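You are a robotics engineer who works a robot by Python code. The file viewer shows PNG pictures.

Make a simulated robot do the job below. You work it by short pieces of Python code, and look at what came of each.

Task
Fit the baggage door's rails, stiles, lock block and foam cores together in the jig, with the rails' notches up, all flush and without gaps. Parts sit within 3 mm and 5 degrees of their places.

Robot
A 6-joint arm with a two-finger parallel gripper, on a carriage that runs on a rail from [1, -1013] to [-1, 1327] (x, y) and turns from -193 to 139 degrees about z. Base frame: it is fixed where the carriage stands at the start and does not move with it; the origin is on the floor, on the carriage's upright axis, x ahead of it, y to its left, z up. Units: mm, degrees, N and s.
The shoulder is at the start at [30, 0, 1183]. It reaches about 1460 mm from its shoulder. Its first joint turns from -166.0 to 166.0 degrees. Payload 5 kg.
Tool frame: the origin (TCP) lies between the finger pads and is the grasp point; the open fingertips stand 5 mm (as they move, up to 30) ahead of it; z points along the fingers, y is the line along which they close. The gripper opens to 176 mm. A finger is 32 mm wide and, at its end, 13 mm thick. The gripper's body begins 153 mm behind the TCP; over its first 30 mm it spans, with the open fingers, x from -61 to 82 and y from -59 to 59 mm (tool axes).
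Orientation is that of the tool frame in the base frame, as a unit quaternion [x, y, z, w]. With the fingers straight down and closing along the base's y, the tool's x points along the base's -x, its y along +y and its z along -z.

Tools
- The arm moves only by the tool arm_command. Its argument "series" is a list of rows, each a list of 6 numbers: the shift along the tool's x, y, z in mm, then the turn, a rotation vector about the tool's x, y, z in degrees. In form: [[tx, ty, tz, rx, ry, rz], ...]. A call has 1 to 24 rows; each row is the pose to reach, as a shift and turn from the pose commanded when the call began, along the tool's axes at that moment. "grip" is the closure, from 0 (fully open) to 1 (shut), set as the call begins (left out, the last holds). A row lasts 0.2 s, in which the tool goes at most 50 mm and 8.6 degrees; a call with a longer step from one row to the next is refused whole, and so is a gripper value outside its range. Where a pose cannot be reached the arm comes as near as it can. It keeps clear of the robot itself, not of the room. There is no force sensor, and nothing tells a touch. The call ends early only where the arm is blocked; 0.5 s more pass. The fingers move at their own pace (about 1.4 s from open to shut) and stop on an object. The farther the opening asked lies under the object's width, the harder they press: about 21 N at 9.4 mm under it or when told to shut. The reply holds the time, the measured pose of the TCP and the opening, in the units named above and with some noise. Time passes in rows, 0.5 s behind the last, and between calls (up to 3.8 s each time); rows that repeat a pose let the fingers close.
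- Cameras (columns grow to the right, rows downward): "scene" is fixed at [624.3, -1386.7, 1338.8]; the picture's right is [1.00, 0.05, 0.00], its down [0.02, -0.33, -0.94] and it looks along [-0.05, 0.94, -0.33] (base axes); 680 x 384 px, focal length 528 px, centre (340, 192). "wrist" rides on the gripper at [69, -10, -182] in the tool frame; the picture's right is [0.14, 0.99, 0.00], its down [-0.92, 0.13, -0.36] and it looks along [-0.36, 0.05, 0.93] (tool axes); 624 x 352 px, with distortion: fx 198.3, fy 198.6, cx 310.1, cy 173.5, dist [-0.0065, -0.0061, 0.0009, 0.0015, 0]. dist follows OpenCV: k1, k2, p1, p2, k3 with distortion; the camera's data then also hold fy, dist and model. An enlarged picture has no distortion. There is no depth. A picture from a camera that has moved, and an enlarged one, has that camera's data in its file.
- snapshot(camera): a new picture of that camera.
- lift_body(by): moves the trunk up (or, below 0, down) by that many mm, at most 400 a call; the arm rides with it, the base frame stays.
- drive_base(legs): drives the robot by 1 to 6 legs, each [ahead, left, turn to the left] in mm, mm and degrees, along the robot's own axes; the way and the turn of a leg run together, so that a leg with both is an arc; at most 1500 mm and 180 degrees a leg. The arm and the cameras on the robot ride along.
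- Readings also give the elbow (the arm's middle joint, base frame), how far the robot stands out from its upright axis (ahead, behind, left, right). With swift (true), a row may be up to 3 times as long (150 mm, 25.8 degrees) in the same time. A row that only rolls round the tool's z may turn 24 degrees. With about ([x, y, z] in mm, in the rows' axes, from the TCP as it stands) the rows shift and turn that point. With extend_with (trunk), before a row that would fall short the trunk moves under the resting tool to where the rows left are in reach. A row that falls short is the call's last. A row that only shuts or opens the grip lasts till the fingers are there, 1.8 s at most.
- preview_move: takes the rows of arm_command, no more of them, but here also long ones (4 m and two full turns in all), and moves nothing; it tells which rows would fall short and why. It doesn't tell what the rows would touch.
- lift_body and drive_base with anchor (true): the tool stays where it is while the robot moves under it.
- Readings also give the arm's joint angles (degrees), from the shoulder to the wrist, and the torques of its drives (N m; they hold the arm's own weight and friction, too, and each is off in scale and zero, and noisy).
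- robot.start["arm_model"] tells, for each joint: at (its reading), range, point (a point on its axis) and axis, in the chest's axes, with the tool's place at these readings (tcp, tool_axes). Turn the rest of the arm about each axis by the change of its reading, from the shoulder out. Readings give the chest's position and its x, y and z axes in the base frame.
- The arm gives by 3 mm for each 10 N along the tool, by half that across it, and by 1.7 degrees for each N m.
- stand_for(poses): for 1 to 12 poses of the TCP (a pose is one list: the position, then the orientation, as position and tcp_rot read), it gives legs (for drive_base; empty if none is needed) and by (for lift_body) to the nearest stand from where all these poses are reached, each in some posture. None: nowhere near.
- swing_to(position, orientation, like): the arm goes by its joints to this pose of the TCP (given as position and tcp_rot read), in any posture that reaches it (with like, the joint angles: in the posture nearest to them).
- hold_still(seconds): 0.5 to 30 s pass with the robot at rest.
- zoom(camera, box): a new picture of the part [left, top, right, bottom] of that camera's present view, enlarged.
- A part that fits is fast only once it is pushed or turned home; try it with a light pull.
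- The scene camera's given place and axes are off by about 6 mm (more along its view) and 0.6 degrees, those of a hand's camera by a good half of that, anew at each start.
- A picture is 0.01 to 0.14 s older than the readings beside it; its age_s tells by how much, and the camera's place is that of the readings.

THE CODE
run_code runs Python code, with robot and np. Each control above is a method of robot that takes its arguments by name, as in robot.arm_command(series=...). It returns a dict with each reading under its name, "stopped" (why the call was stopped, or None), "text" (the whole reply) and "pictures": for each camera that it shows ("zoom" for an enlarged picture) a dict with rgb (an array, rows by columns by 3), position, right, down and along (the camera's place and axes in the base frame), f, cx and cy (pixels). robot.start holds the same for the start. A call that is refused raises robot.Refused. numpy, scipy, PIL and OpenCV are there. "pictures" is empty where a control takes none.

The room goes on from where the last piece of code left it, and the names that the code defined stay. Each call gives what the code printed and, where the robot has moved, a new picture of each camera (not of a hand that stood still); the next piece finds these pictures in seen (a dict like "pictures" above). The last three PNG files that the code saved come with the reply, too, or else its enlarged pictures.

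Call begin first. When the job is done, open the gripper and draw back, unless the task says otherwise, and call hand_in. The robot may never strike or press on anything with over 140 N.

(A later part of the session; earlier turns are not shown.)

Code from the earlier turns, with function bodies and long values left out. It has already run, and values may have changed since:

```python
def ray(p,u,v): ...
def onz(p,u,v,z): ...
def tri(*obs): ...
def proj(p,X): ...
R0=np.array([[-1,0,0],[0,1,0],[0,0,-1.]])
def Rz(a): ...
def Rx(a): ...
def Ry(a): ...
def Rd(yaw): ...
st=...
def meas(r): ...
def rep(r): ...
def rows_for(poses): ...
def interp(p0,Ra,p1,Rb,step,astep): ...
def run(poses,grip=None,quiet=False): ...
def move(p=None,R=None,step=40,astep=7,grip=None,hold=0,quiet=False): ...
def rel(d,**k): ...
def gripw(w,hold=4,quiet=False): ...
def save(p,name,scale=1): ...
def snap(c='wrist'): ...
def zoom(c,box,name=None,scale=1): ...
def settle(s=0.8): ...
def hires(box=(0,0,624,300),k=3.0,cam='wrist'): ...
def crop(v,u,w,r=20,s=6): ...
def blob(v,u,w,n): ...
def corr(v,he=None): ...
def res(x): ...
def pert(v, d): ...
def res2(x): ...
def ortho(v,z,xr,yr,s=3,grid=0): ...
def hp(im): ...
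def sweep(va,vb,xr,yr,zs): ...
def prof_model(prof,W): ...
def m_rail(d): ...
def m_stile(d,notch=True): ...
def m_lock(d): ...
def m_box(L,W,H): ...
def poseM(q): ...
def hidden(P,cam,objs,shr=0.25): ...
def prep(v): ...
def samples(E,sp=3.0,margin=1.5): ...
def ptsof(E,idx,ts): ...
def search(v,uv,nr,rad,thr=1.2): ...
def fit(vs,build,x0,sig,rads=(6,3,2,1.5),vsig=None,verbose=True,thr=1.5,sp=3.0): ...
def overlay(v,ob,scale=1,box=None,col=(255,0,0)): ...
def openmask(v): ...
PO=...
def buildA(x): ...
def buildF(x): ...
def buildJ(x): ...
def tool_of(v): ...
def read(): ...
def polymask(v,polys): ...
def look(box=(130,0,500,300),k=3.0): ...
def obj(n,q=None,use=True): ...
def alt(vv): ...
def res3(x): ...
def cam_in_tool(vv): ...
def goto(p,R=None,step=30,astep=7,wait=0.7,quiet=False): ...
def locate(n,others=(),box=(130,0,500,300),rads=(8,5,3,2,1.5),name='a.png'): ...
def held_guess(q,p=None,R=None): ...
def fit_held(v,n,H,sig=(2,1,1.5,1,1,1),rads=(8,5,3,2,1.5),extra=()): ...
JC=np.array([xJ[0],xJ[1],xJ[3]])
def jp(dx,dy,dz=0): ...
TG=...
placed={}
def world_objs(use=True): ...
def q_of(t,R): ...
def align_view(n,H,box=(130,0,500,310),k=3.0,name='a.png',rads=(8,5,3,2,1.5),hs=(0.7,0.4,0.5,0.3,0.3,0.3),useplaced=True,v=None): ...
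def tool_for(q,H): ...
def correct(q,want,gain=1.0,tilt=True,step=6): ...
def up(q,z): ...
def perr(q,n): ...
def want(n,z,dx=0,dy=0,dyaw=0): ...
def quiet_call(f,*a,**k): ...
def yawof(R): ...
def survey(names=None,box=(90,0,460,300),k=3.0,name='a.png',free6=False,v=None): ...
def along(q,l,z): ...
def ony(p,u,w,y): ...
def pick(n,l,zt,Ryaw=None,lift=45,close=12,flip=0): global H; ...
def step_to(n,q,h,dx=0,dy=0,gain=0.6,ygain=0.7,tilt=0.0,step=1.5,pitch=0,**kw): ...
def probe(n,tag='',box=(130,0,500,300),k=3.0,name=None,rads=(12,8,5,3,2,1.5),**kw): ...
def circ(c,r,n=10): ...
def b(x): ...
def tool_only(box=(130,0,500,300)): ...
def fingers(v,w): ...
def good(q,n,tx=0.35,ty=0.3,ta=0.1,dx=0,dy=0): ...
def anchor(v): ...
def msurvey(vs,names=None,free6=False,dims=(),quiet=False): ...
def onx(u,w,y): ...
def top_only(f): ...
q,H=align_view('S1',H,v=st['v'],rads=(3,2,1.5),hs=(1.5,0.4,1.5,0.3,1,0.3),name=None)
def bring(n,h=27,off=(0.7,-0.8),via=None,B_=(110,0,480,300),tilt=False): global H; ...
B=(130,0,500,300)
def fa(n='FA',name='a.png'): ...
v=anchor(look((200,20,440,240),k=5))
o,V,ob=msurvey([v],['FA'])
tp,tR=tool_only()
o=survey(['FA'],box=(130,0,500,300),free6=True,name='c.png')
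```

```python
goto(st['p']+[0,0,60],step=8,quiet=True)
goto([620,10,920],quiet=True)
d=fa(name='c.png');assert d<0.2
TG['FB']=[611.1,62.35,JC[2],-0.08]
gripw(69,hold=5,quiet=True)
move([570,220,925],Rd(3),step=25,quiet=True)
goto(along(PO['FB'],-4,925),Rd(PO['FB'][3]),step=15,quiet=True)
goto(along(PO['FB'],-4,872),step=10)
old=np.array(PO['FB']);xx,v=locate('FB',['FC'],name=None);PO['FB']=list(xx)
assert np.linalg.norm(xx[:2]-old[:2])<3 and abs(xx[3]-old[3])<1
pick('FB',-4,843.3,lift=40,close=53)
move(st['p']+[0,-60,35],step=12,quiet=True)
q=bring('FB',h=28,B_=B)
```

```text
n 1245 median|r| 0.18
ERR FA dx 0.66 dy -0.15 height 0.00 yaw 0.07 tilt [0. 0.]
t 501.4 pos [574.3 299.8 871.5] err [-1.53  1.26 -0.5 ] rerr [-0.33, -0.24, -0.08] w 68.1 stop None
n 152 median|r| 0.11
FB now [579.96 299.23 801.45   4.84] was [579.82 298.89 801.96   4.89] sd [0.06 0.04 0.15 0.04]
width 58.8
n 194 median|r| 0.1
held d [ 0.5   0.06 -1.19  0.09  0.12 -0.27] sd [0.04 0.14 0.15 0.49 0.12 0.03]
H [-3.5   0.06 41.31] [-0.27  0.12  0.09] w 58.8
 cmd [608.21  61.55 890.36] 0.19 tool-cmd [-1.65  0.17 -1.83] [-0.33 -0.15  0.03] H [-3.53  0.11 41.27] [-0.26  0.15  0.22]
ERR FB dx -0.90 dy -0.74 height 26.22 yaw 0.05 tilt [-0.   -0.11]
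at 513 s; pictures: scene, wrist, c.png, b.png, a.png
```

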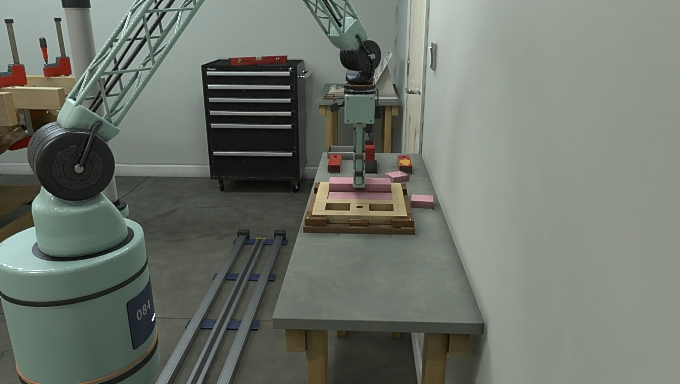

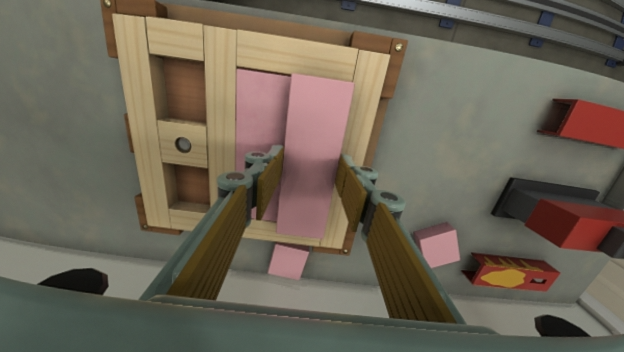

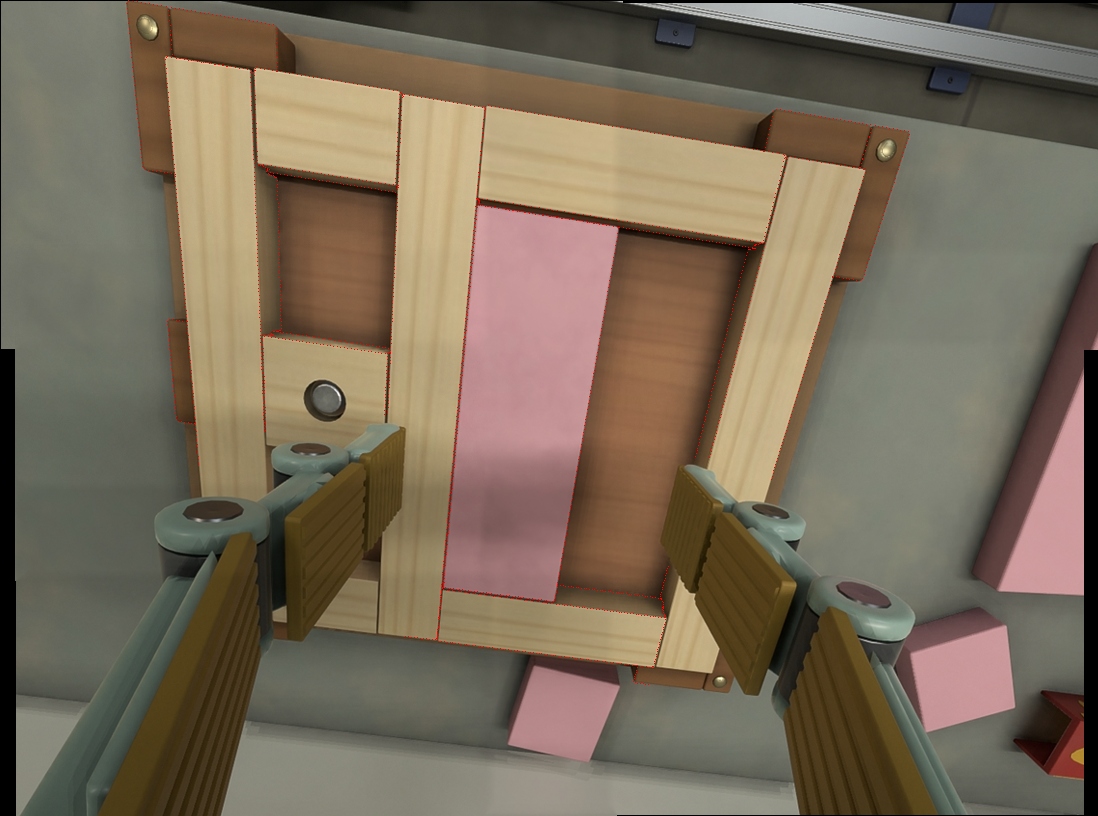

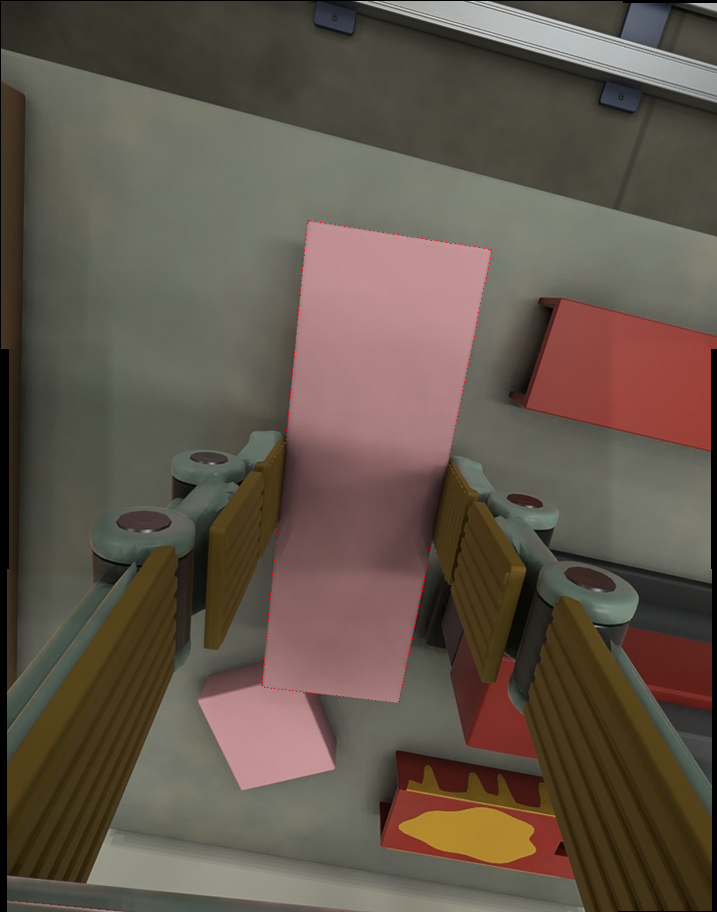

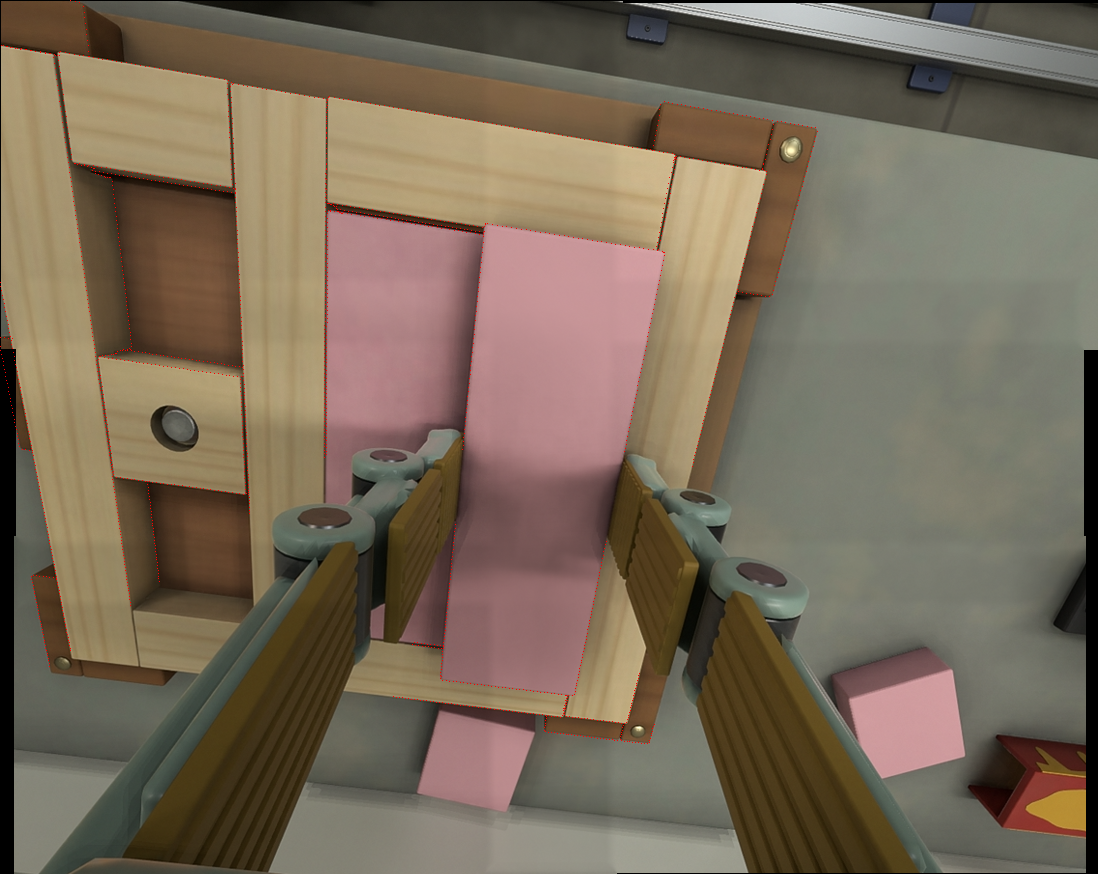

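```python
def insert_foam(n,hmin,tx=0.6,ty=0.55,**kw):
    global q
    q=step_to(n,q,24,gain=0.65,ygain=0.6,box=B)
    for i in range(4):
        if good(q,n,tx,ty,0.25 if n in('FA','FB') else 0.5): break
        q=step_to(n,q,23.6-0.2*i,gain=0.45,ygain=0.6,box=B)
    else: print('not aligned');return False
    t0=q[4:].copy();h0=H[0].copy()
    q=step_to(n,q,18.5,gain=0.2,ygain=0,box=B,step=1.2)
    if np.abs(q[4:]-t0).max()>0.7 or abs(H[0][2]-h0[2])>0.7 or q[2]-JC[2]>19.8: print('caught?');return False
    q=step_to(n,q,hmin,gain=0.3,ygain=0,box=B,step=1.2,name='a.png');print(st['last']['joint torques']);return True
print(insert_foam('FB',11.0));zoom('scene',[300,165,420,232],'b.png',1.8)
```

```text
cmd [608.8   62.03 888.13] 0.16 tool-cmd [-1.28  0.71 -0.62] [-0.34 -0.15  0.06] H [-3.54  0.12 41.25] [-0.26  0.16  0.24]
ERR FB dx 0.06 dy 0.28 height 25.22 yaw 0.05 tilt [ 0.01 -0.09]
 cmd [608.78  61.97 881.41] 0.16 tool-cmd [-1.97  1.43 -0.58] [-0.32 -0.15  0.07] H [-3.51  0.11 41.21] [-0.25  0.21  0.28]
ERR FB dx -0.66 dy 0.95 height 18.58 yaw 0.07 tilt [ 0.06 -0.04]
 cmd [608.98  61.69 873.83] 0.16 tool-cmd [-1.27  1.33 -1.76] [-0.17 -0.12  0.01] H [-3.4   0.11 41.13] [-0.26  0.19  0.34]
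ERR FB dx 0.10 dy 0.67 height 9.90 yaw -0.00 tilt [0.06 0.17]
[-0.4, -59.22, 1.05, -13.27, 0.32, 0.55, 0.36]
True
at 519 s; pictures: scene, wrist, a.png, b.png
```

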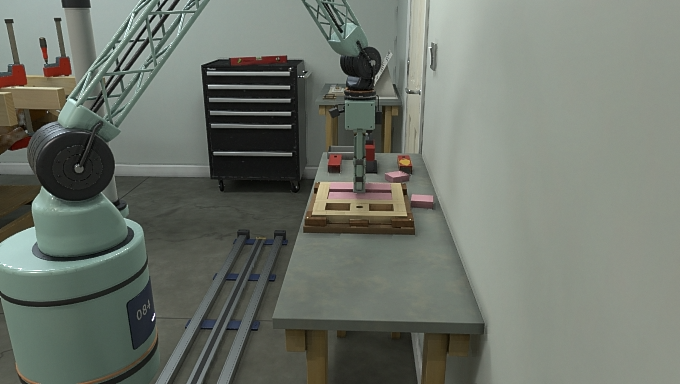

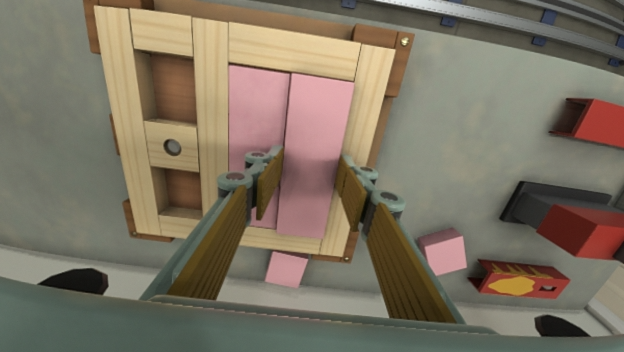

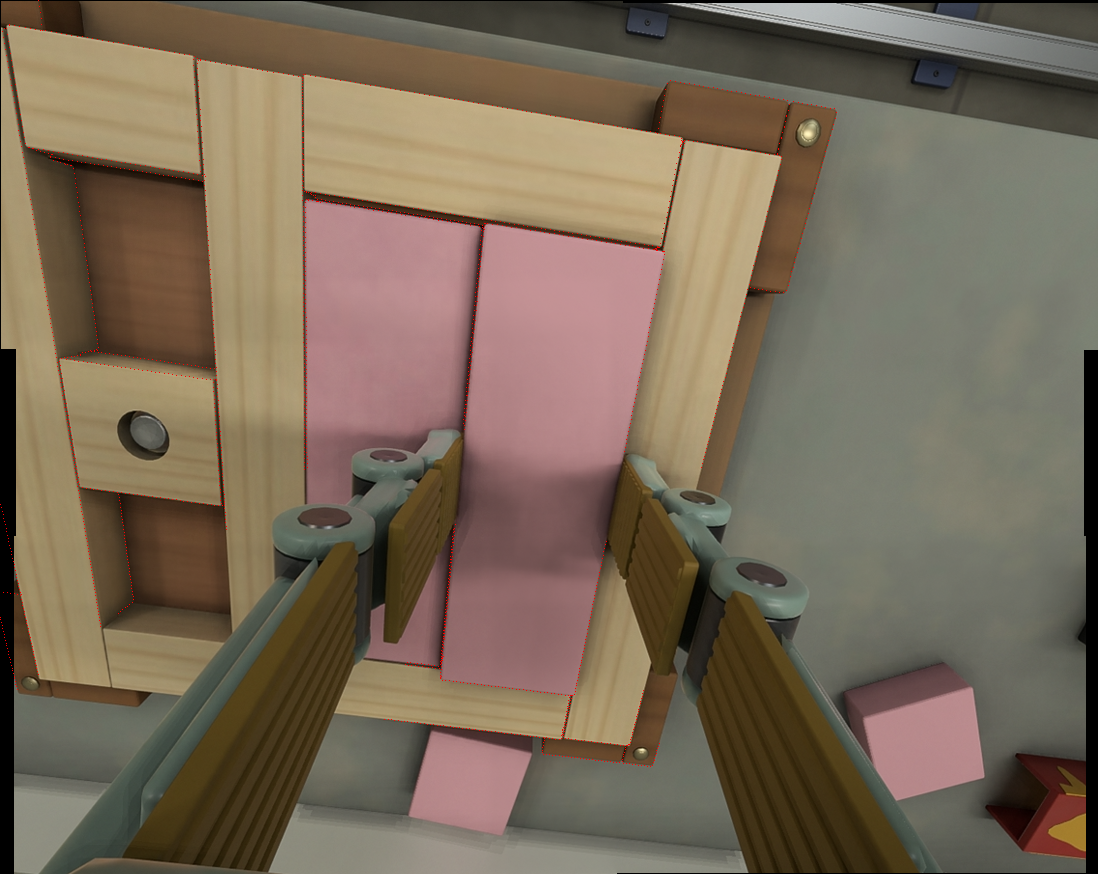

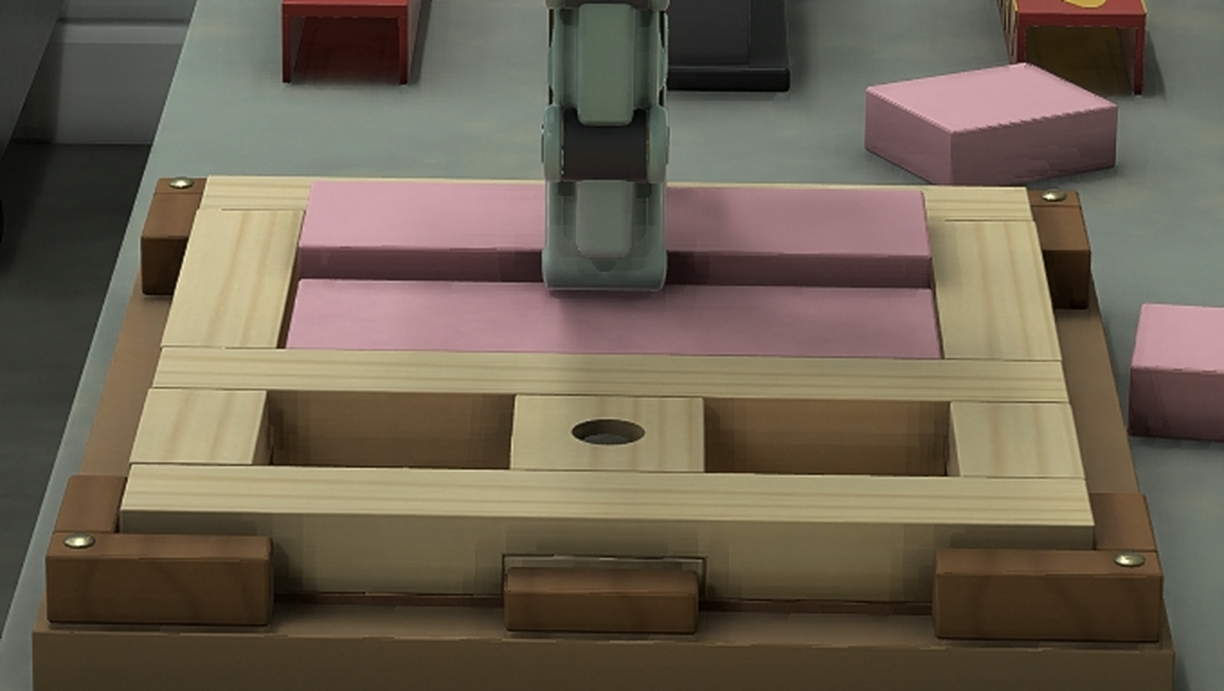

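```python
gripw(65,hold=4,quiet=True);settle(0.5)
goto(st['p']+[0,0,50],step=8,quiet=True)
placed['FB']=list(TG['FB'])
gripw(120,hold=4,quiet=True)
goto([620,40,922],Rd(0),quiet=True)
o=survey(['FA','FB'],box=(130,0,500,280),free6=True)
zoom('scene',[300,165,420,232],'b.png',1.8)
```

```text
n 1192 median|r| 0.16
ERR FA dx 0.54 dy -0.16 height 0.27 yaw 0.10 tilt [-0.03  0.01]
ERR FB dx -0.17 dy -0.14 height 0.66 yaw 0.10 tilt [ 0.22 -0.13]
at 527 s; pictures: scene, wrist, a.png, b.png
```

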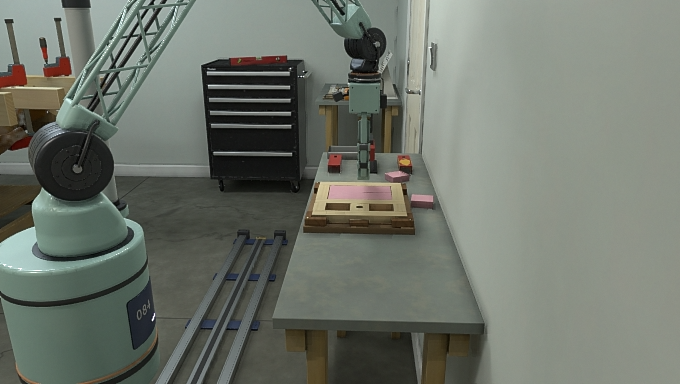

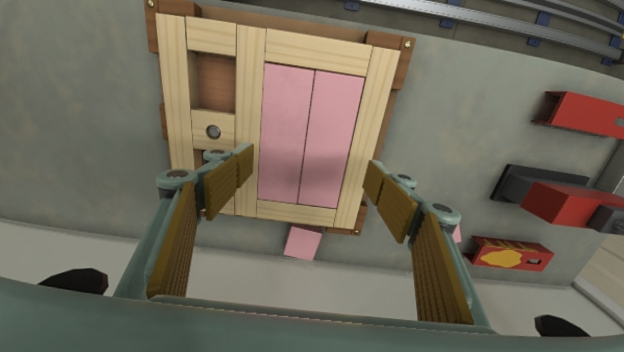

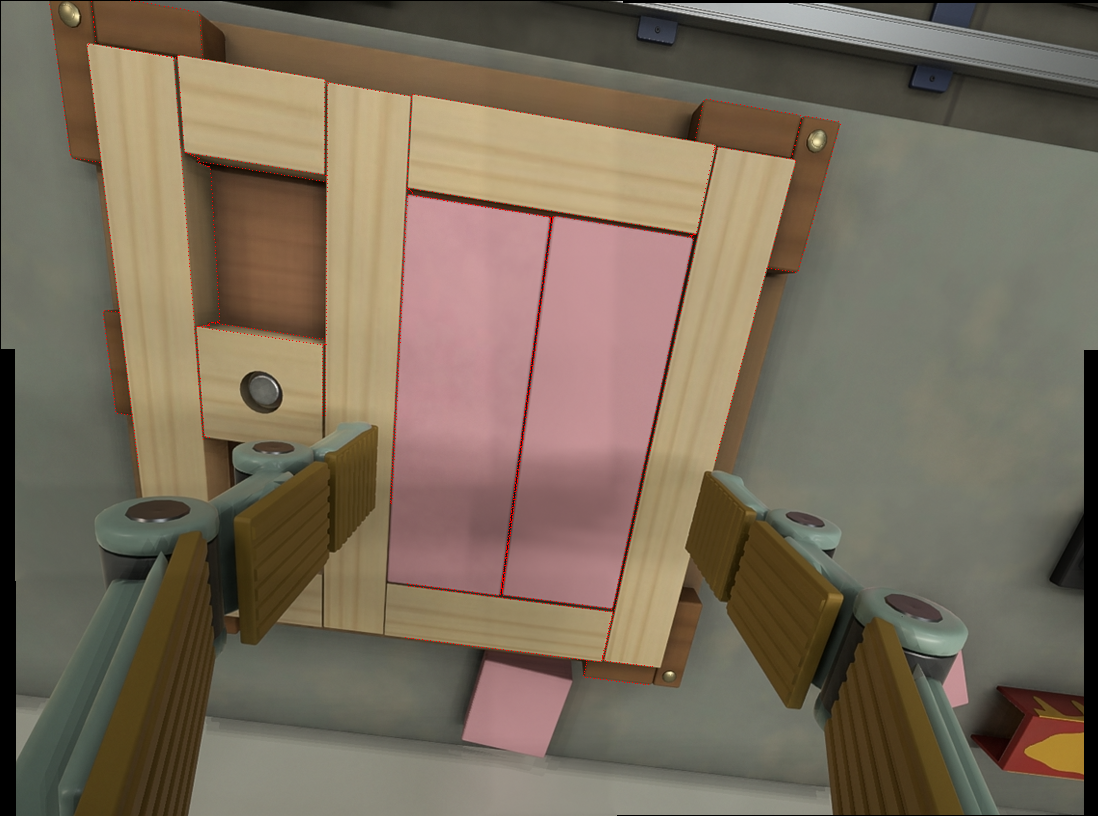

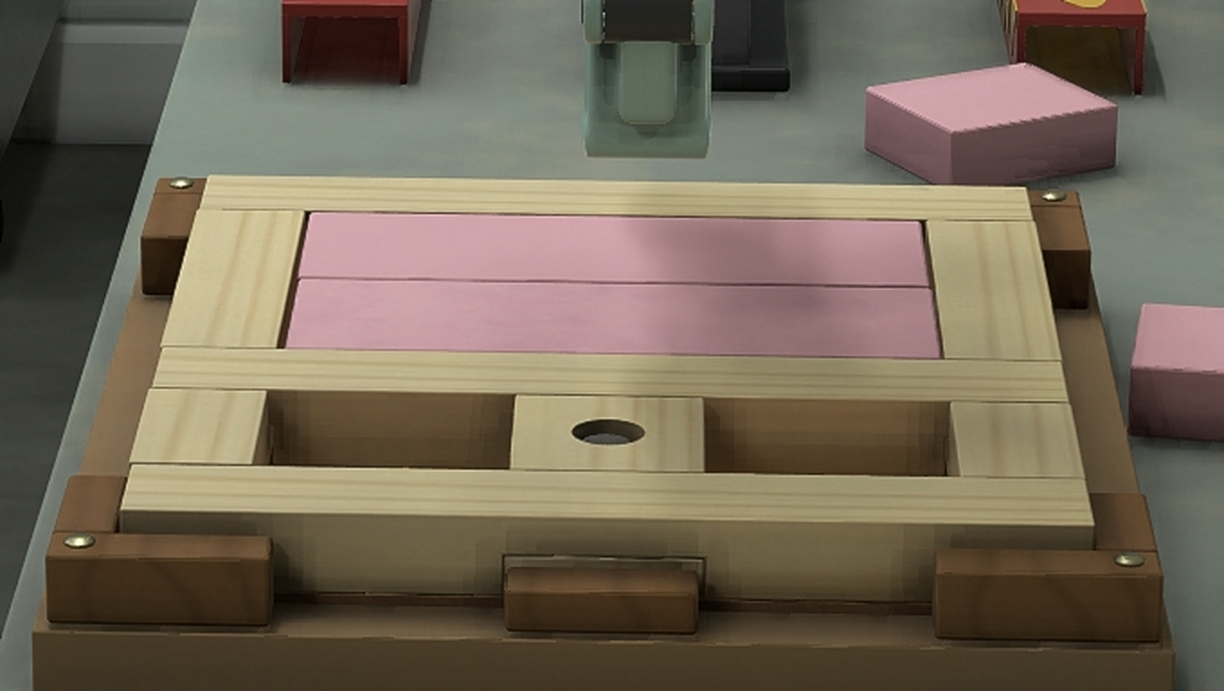

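```python
for m in o: placed[m]=[o[m][0],o[m][1],JC[2],o[m][3]]
TG['FC'],TG['FD']=[669.0,-87.15,JC[2],0],[553.45,-87.35,JC[2],0]
gripw(66,hold=4,quiet=True)
move([720,200,925],Rd(25),step=25,quiet=True)
goto(along(PO['FC'],0,915),Rd(PO['FC'][3]),step=15,quiet=True)
goto(along(PO['FC'],0,872),step=10)
xx,v=locate('FC');PO['FC']=list(xx)
```

```text
t 534.9 pos [730.2 285.4 872.1] err [-1.43  0.71  0.1 ] rerr [-0.33, -0.09, 0.16] w 65.4 stop None
n 91 median|r| 0.09
FC now [732.5  284.47 801.24  29.25] was [731.63 284.69 800.8   29.39] sd [0.08 0.07 0.32 0.14]
at 535 s; pictures: scene, wrist, a.png
```

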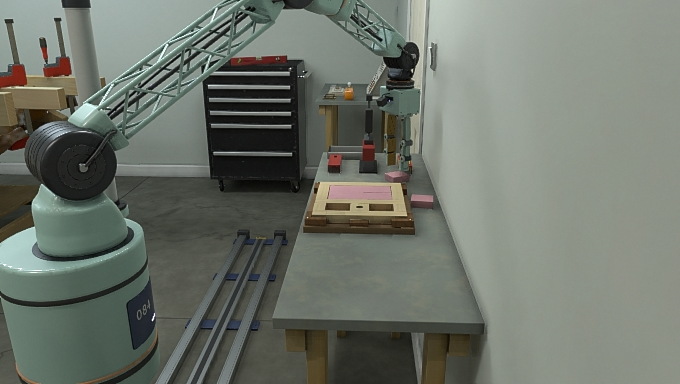

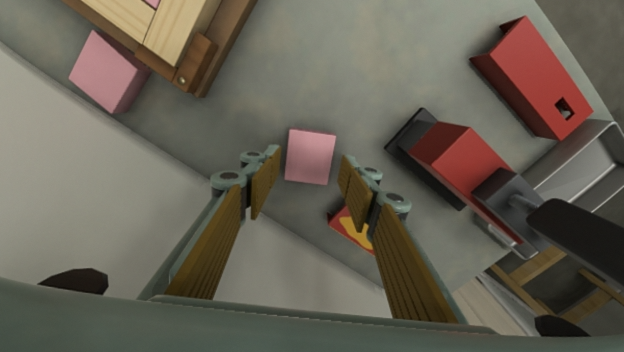

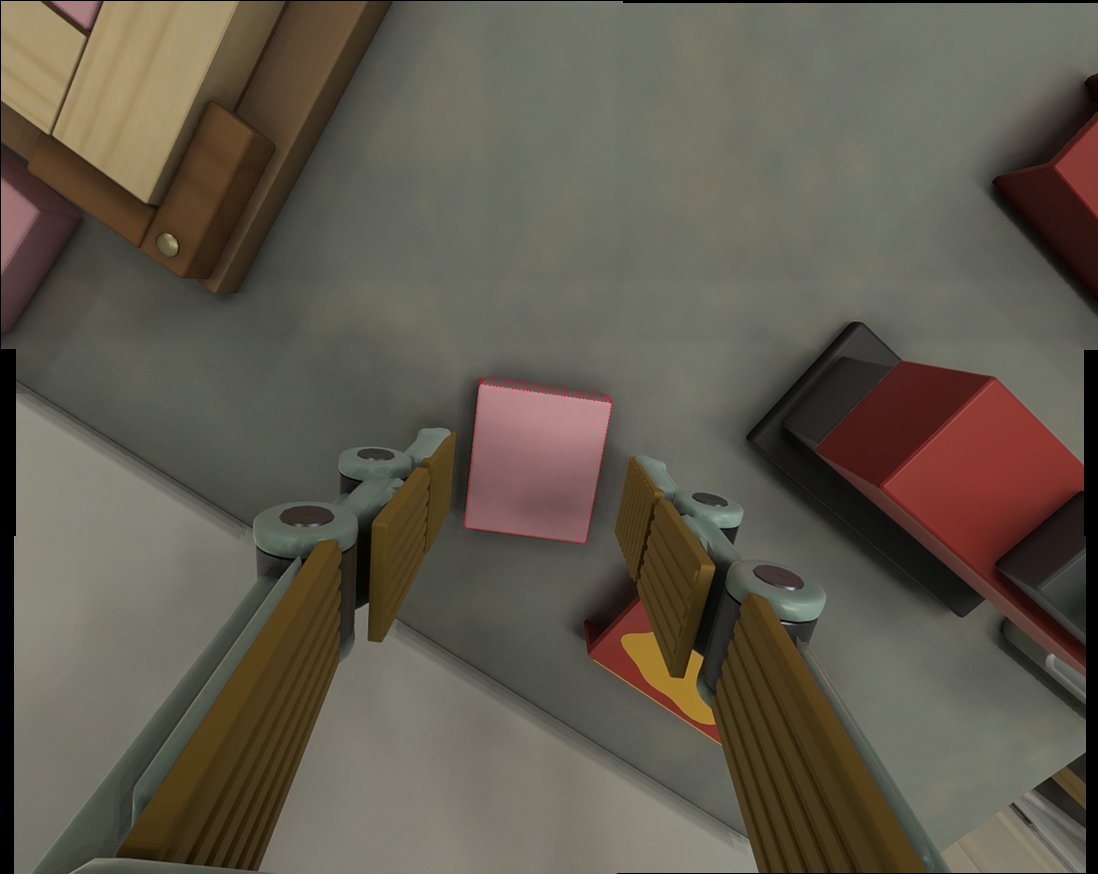

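```python
pick('FC',0,843.3,lift=45,close=49)
move(st['p']+[-10,-70,30],step=15,quiet=True)
B=(130,0,500,300)
q=bring('FC',h=28,B_=B)
```

```text
width 54.4
n 100 median|r| 0.1
held d [-0.6   0.09 -0.7   0.02 -0.25 -0.2 ] sd [0.1  0.18 0.25 0.53 0.22 0.13]
H [-0.6   0.09 41.8 ] [-0.2  -0.25  0.02] w 54.4
 cmd [669.29 -88.02 890.85] 0.2 tool-cmd [-1.17  1.09 -1.09] [-0.31  0.05  0.31] H [-0.53  0.07 41.49] [-0.21 -0.26  0.07]
ERR FC dx -0.39 dy 0.07 height 27.22 yaw 0.30 tilt [-0.21 -0.24]
at 548 s; pictures: scene, wrist, b.png, a.png
```

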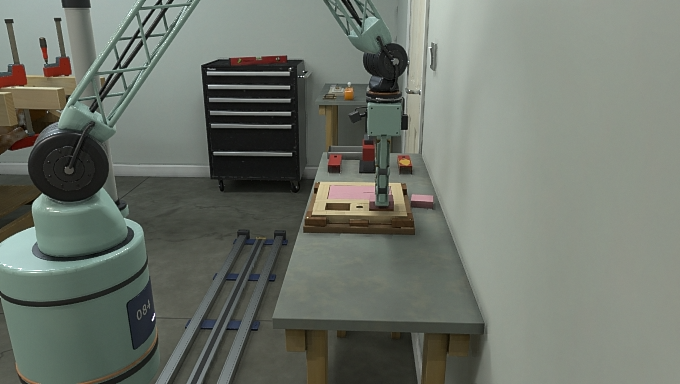

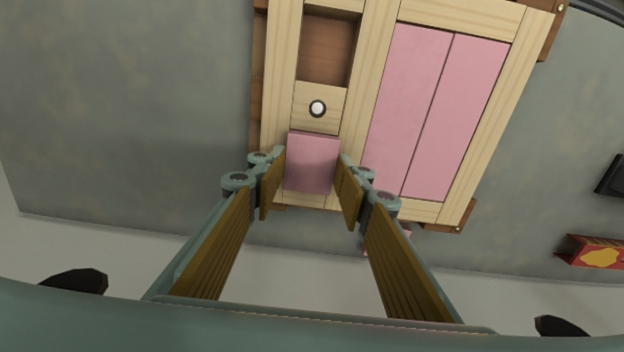

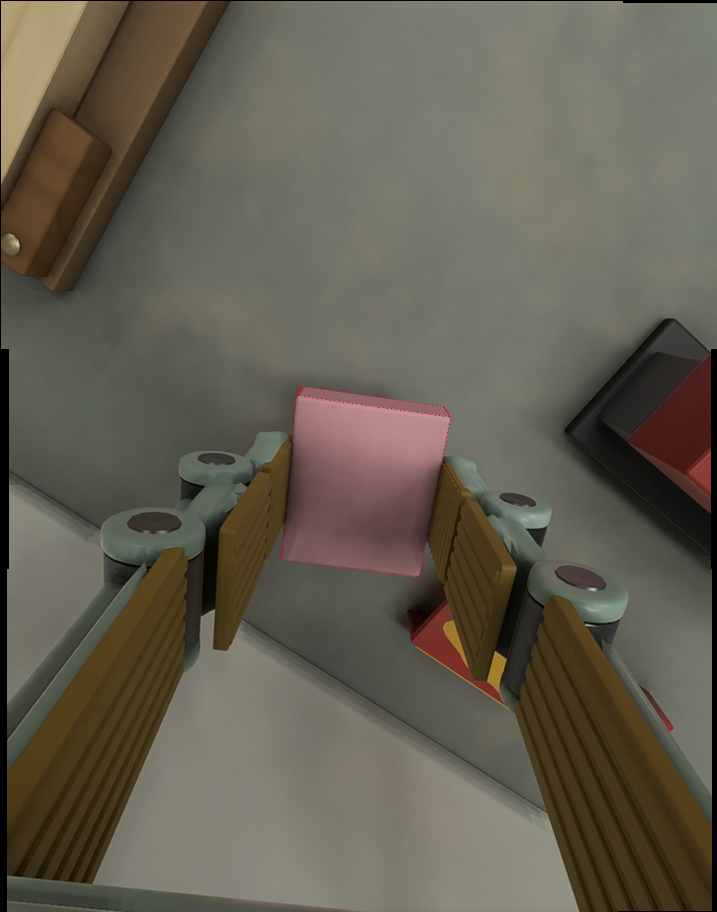

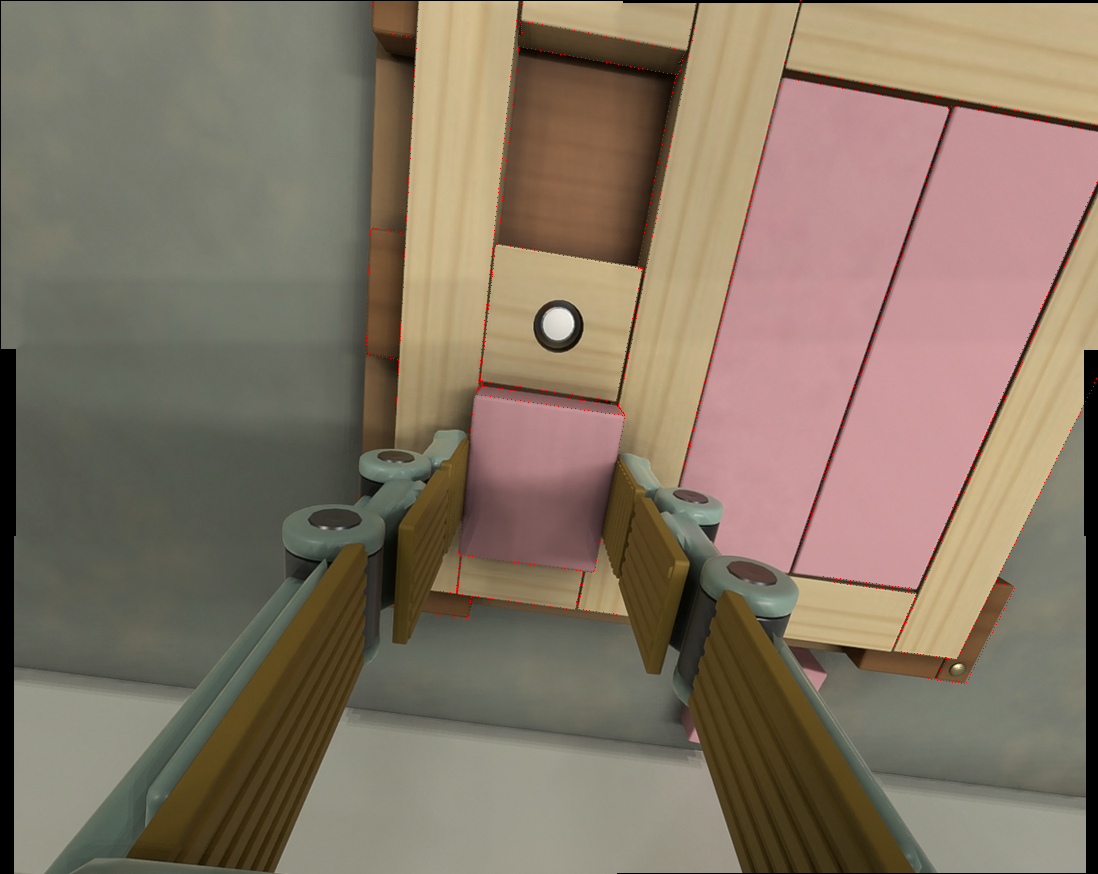

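```python
ok=insert_foam('FC',11.0,tx=0.45,ty=0.55);print(ok);zoom('scene',[300,175,420,242],'b.png',1.8)
```

```text
cmd [669.55 -88.07 887.63] 0.02 tool-cmd [-1.15  1.14 -1.38] [-0.31  0.04 -0.01] H [-0.54  0.09 41.51] [-0.19 -0.27  0.05]
ERR FC dx -0.10 dy 0.08 height 23.69 yaw -0.19 tilt [-0.22 -0.27]
 cmd [669.57 -88.08 882.44] 0.02 tool-cmd [-1.    0.83 -0.82] [-0.31  0.04 -0.01] H [-0.65  0.08 41.69] [-0.19 -0.41  0.02]
ERR FC dx 0.18 dy -0.25 height 18.88 yaw -0.17 tilt [-0.37 -0.28]
 cmd [669.51 -88.01 874.56] 0.02 tool-cmd [-0.74  0.89 -0.75] [-0.32  0.06 -0.01] H [-0.79  0.11 41.92] [-0.19 -0.69  0.  ]
ERR FC dx 0.53 dy -0.08 height 10.85 yaw -0.18 tilt [-0.64 -0.32]
[0.11, -58.35, 1.21, -12.79, -0.05, 0.21, 0.39]
True
at 554 s; pictures: scene, wrist, a.png, b.png
```

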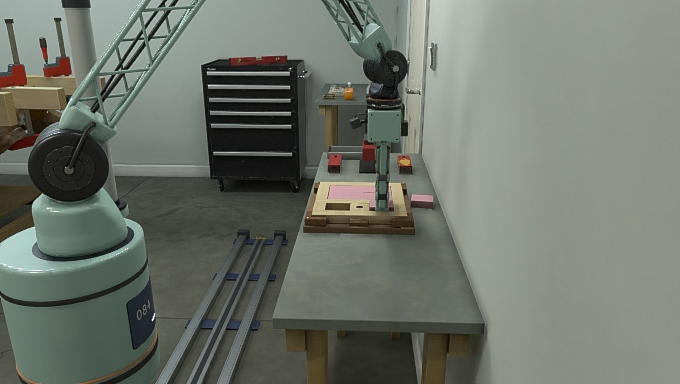

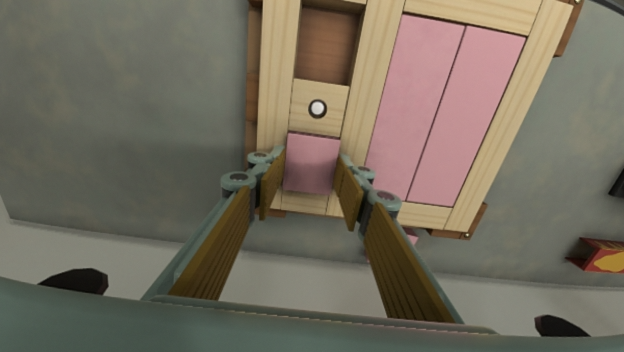

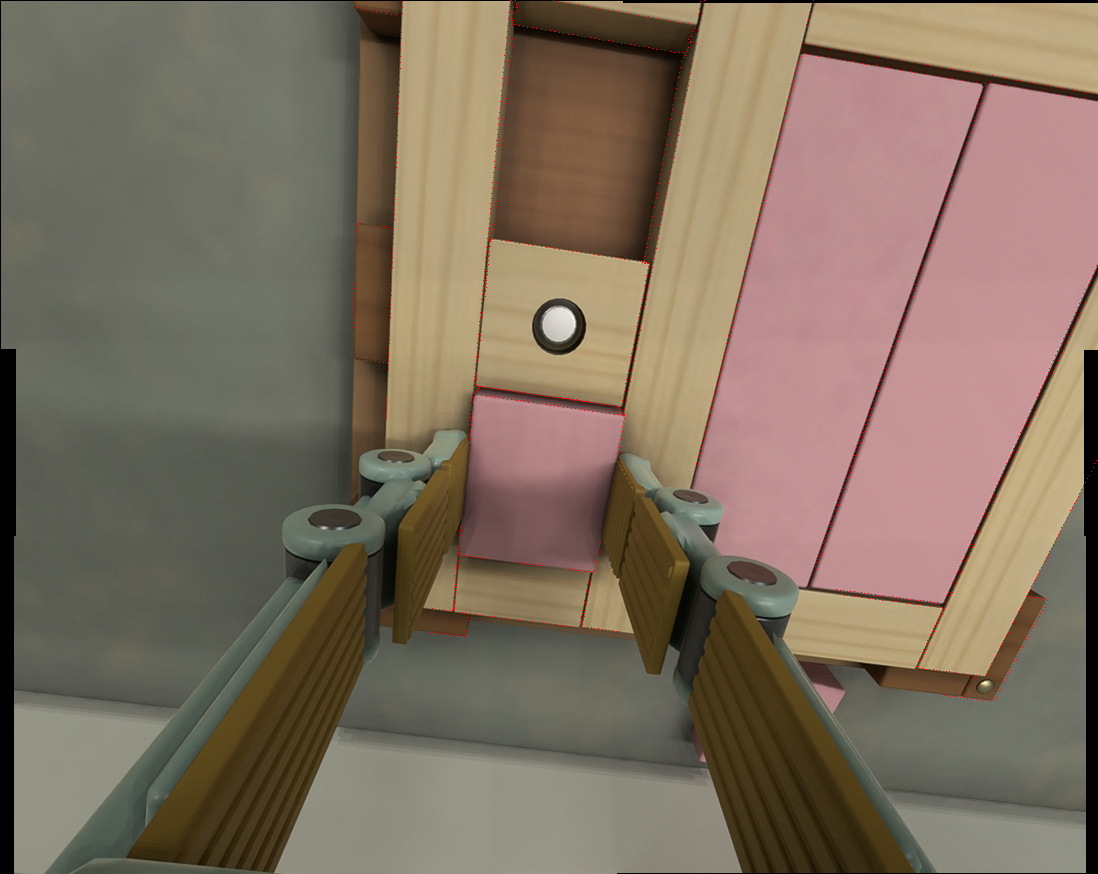

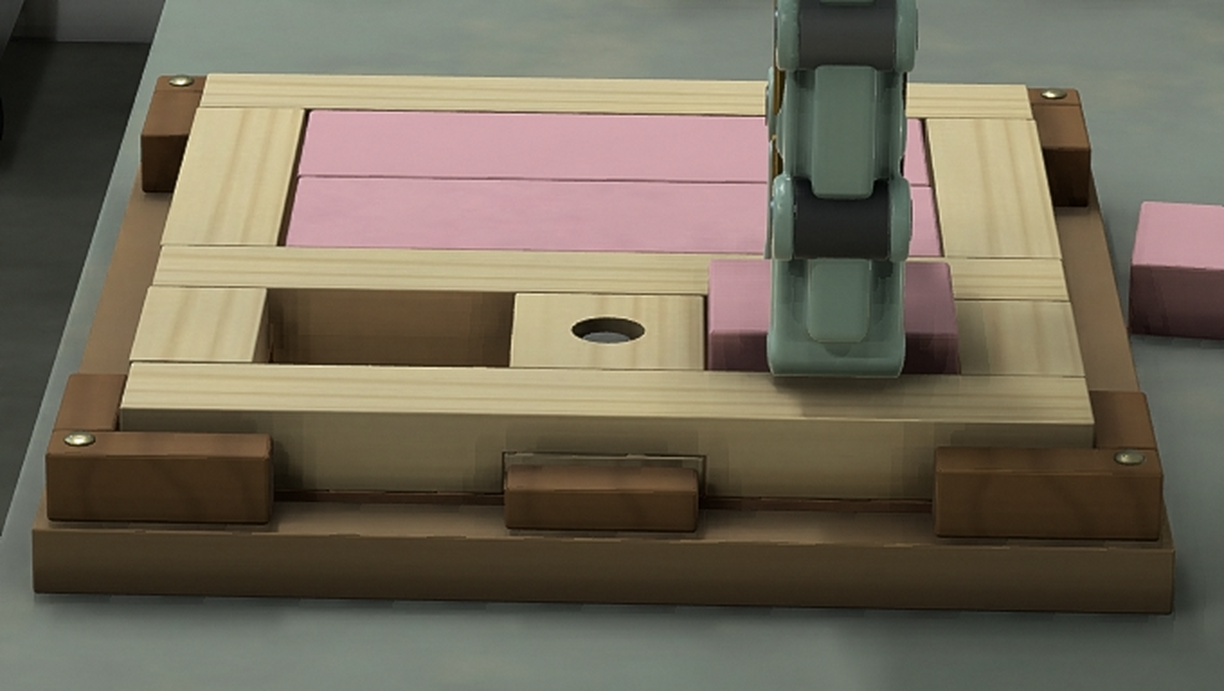

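```python
gripw(61,hold=4,quiet=True);settle(0.5)
goto(st['p']+[0,0,50],step=8,quiet=True)
placed['FC']=list(TG['FC'])
o=survey(['FC'],box=(130,0,500,280),free6=True,name='c.png');placed['FC']=[o['FC'][0],o['FC'][1],JC[2],o['FC'][3]]
gripw(66,hold=3,quiet=True)
RD=Rz(PO['FD'][3])@Ry(-6)@R0
move([740,45,920],RD,step=25,astep=4,quiet=True)
goto(along(PO['FD'],-7,880),RD,step=10)
xx,v=locate('FD');PO['FD']=list(xx)
Sz=zoom('scene',[370,60,480,220],'b.png',1.8)
```

```text
n 1369 median|r| 0.22
ERR FC dx -1.70 dy 0.42 height 4.71 yaw 0.03 tilt [0.2 0.1]
t 563.7 pos [782.2  52.7 878.5] err [-2.63  0.75 -1.5 ] rerr [-0.06, 0.03, 0.25] w 66.1 stop None
n 91 median|r| 0.13
FD now [792.2   50.06 801.34  -7.89] was [791.76  51.   800.8   -7.83] sd [0.14 0.06 0.35 0.16]
at 564 s; pictures: scene, wrist, c.png, a.png, b.png
```

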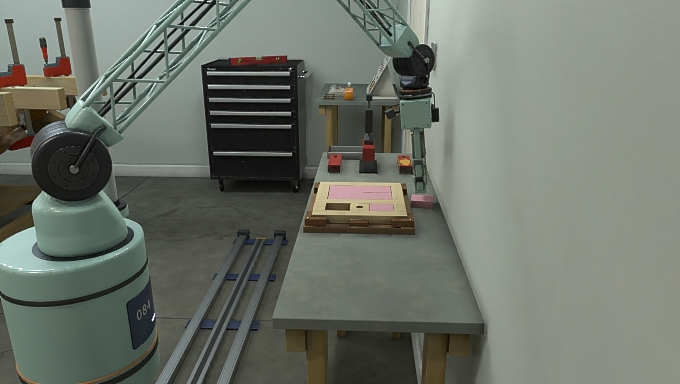

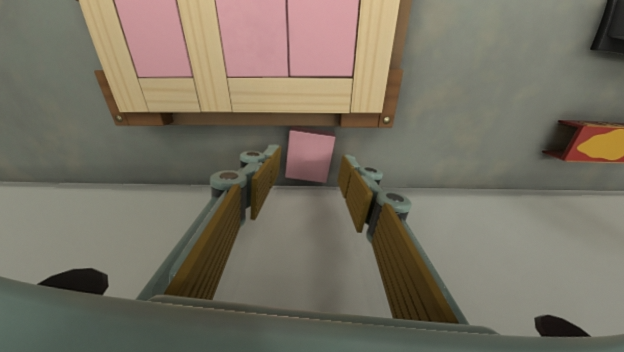

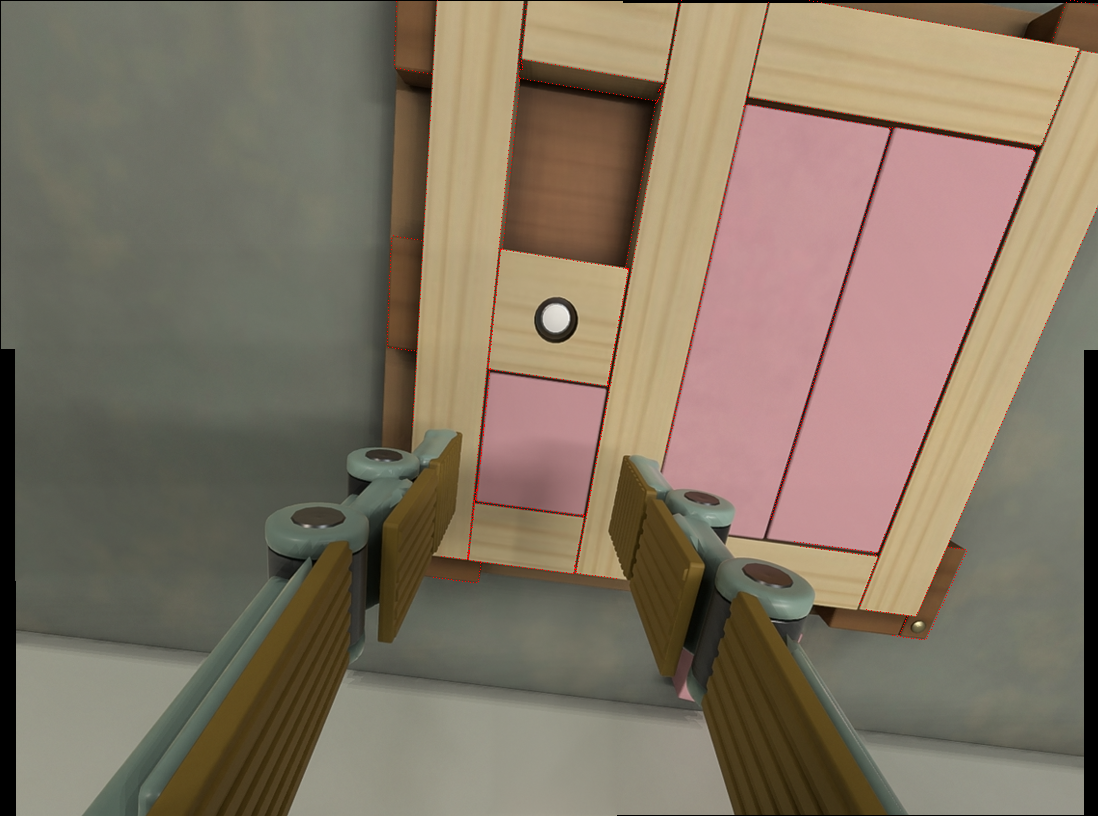

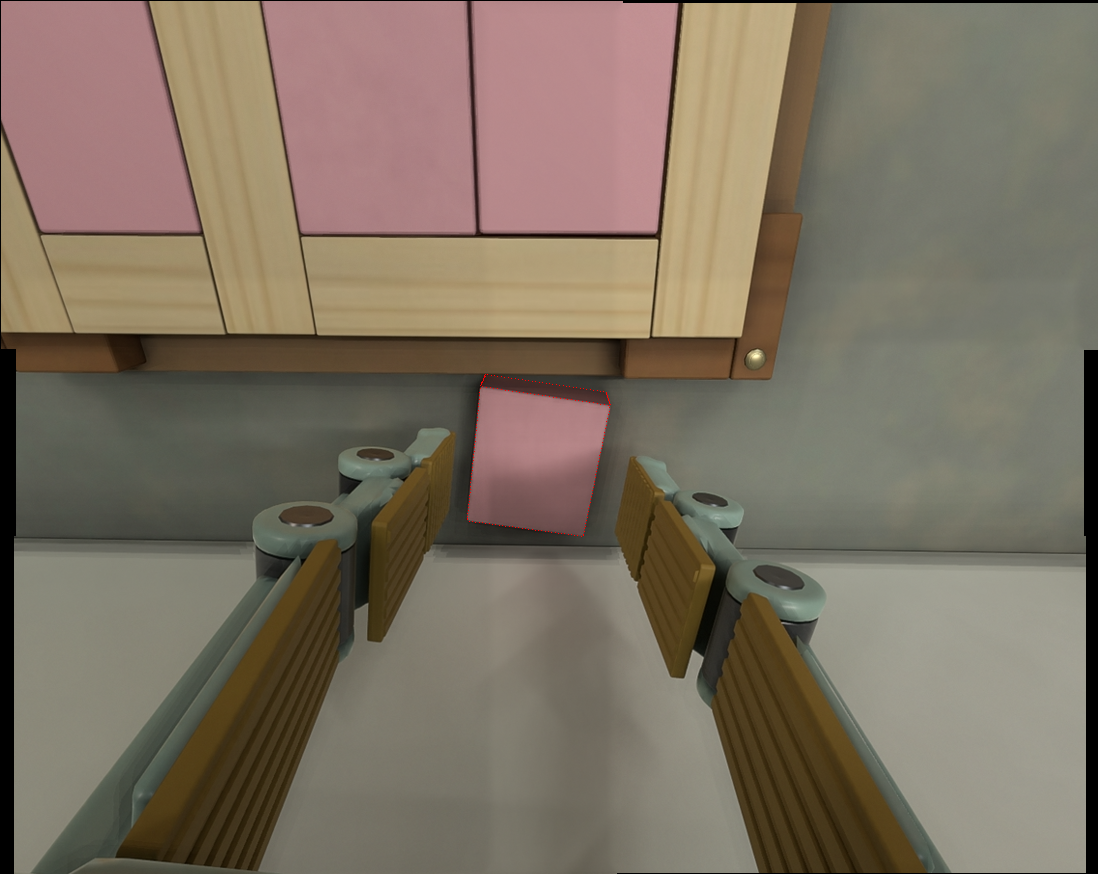

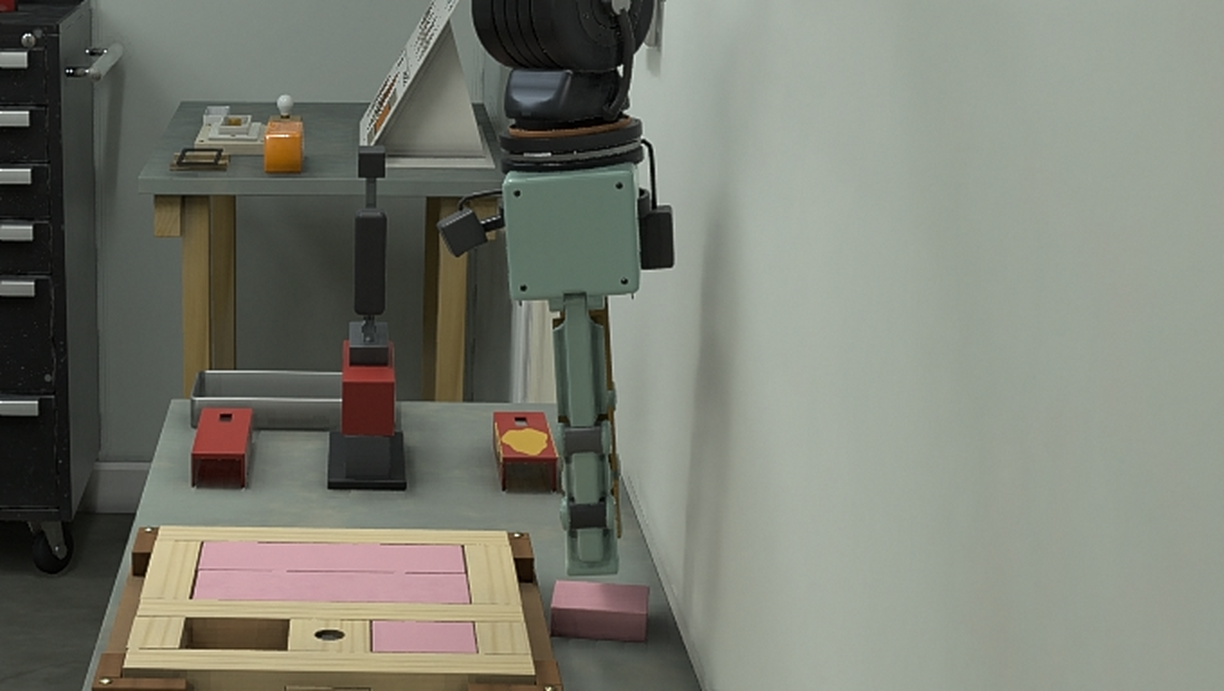

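```python
placed['FC']=list(TG['FC'])
RD=Rz(PO['FD'][3])@Ry(-6)@R0
print('connector x',ony(Sz,674/1.8,240/1.8,45))
pick('FD',-6,843.8,Ryaw=RD,lift=45,close=49)
move(st['p']+[-25,0,30],step=12,quiet=True)
q=bring('FD',h=28,B_=B,tilt=True)
zoom('scene',[300,165,420,232],'c.png',1.8)
```

```text
connector x [ 820.66   45.   1059.28]
width 54.8
n 134 median|r| 0.15
held d [-1.93  0.12 -0.87  0.29 -0.46  0.17] sd [0.12 0.15 0.27 0.44 0.21 0.14]
H [-3.41  0.12 42.52] [0.17 5.54 0.31] w 54.8
 cmd [546.65 -88.03 891.04] -0.14 tool-cmd [-1.05  1.42 -0.68] [-0.24  0.02  0.2 ] H [-3.25  0.12 42.22] [0.16 5.68 0.29]
ERR FD dx -0.55 dy 0.48 height 27.60 yaw 0.20 tilt [ 0.15 -0.26]
at 576 s; pictures: scene, wrist, b.png, a.png, c.png
```

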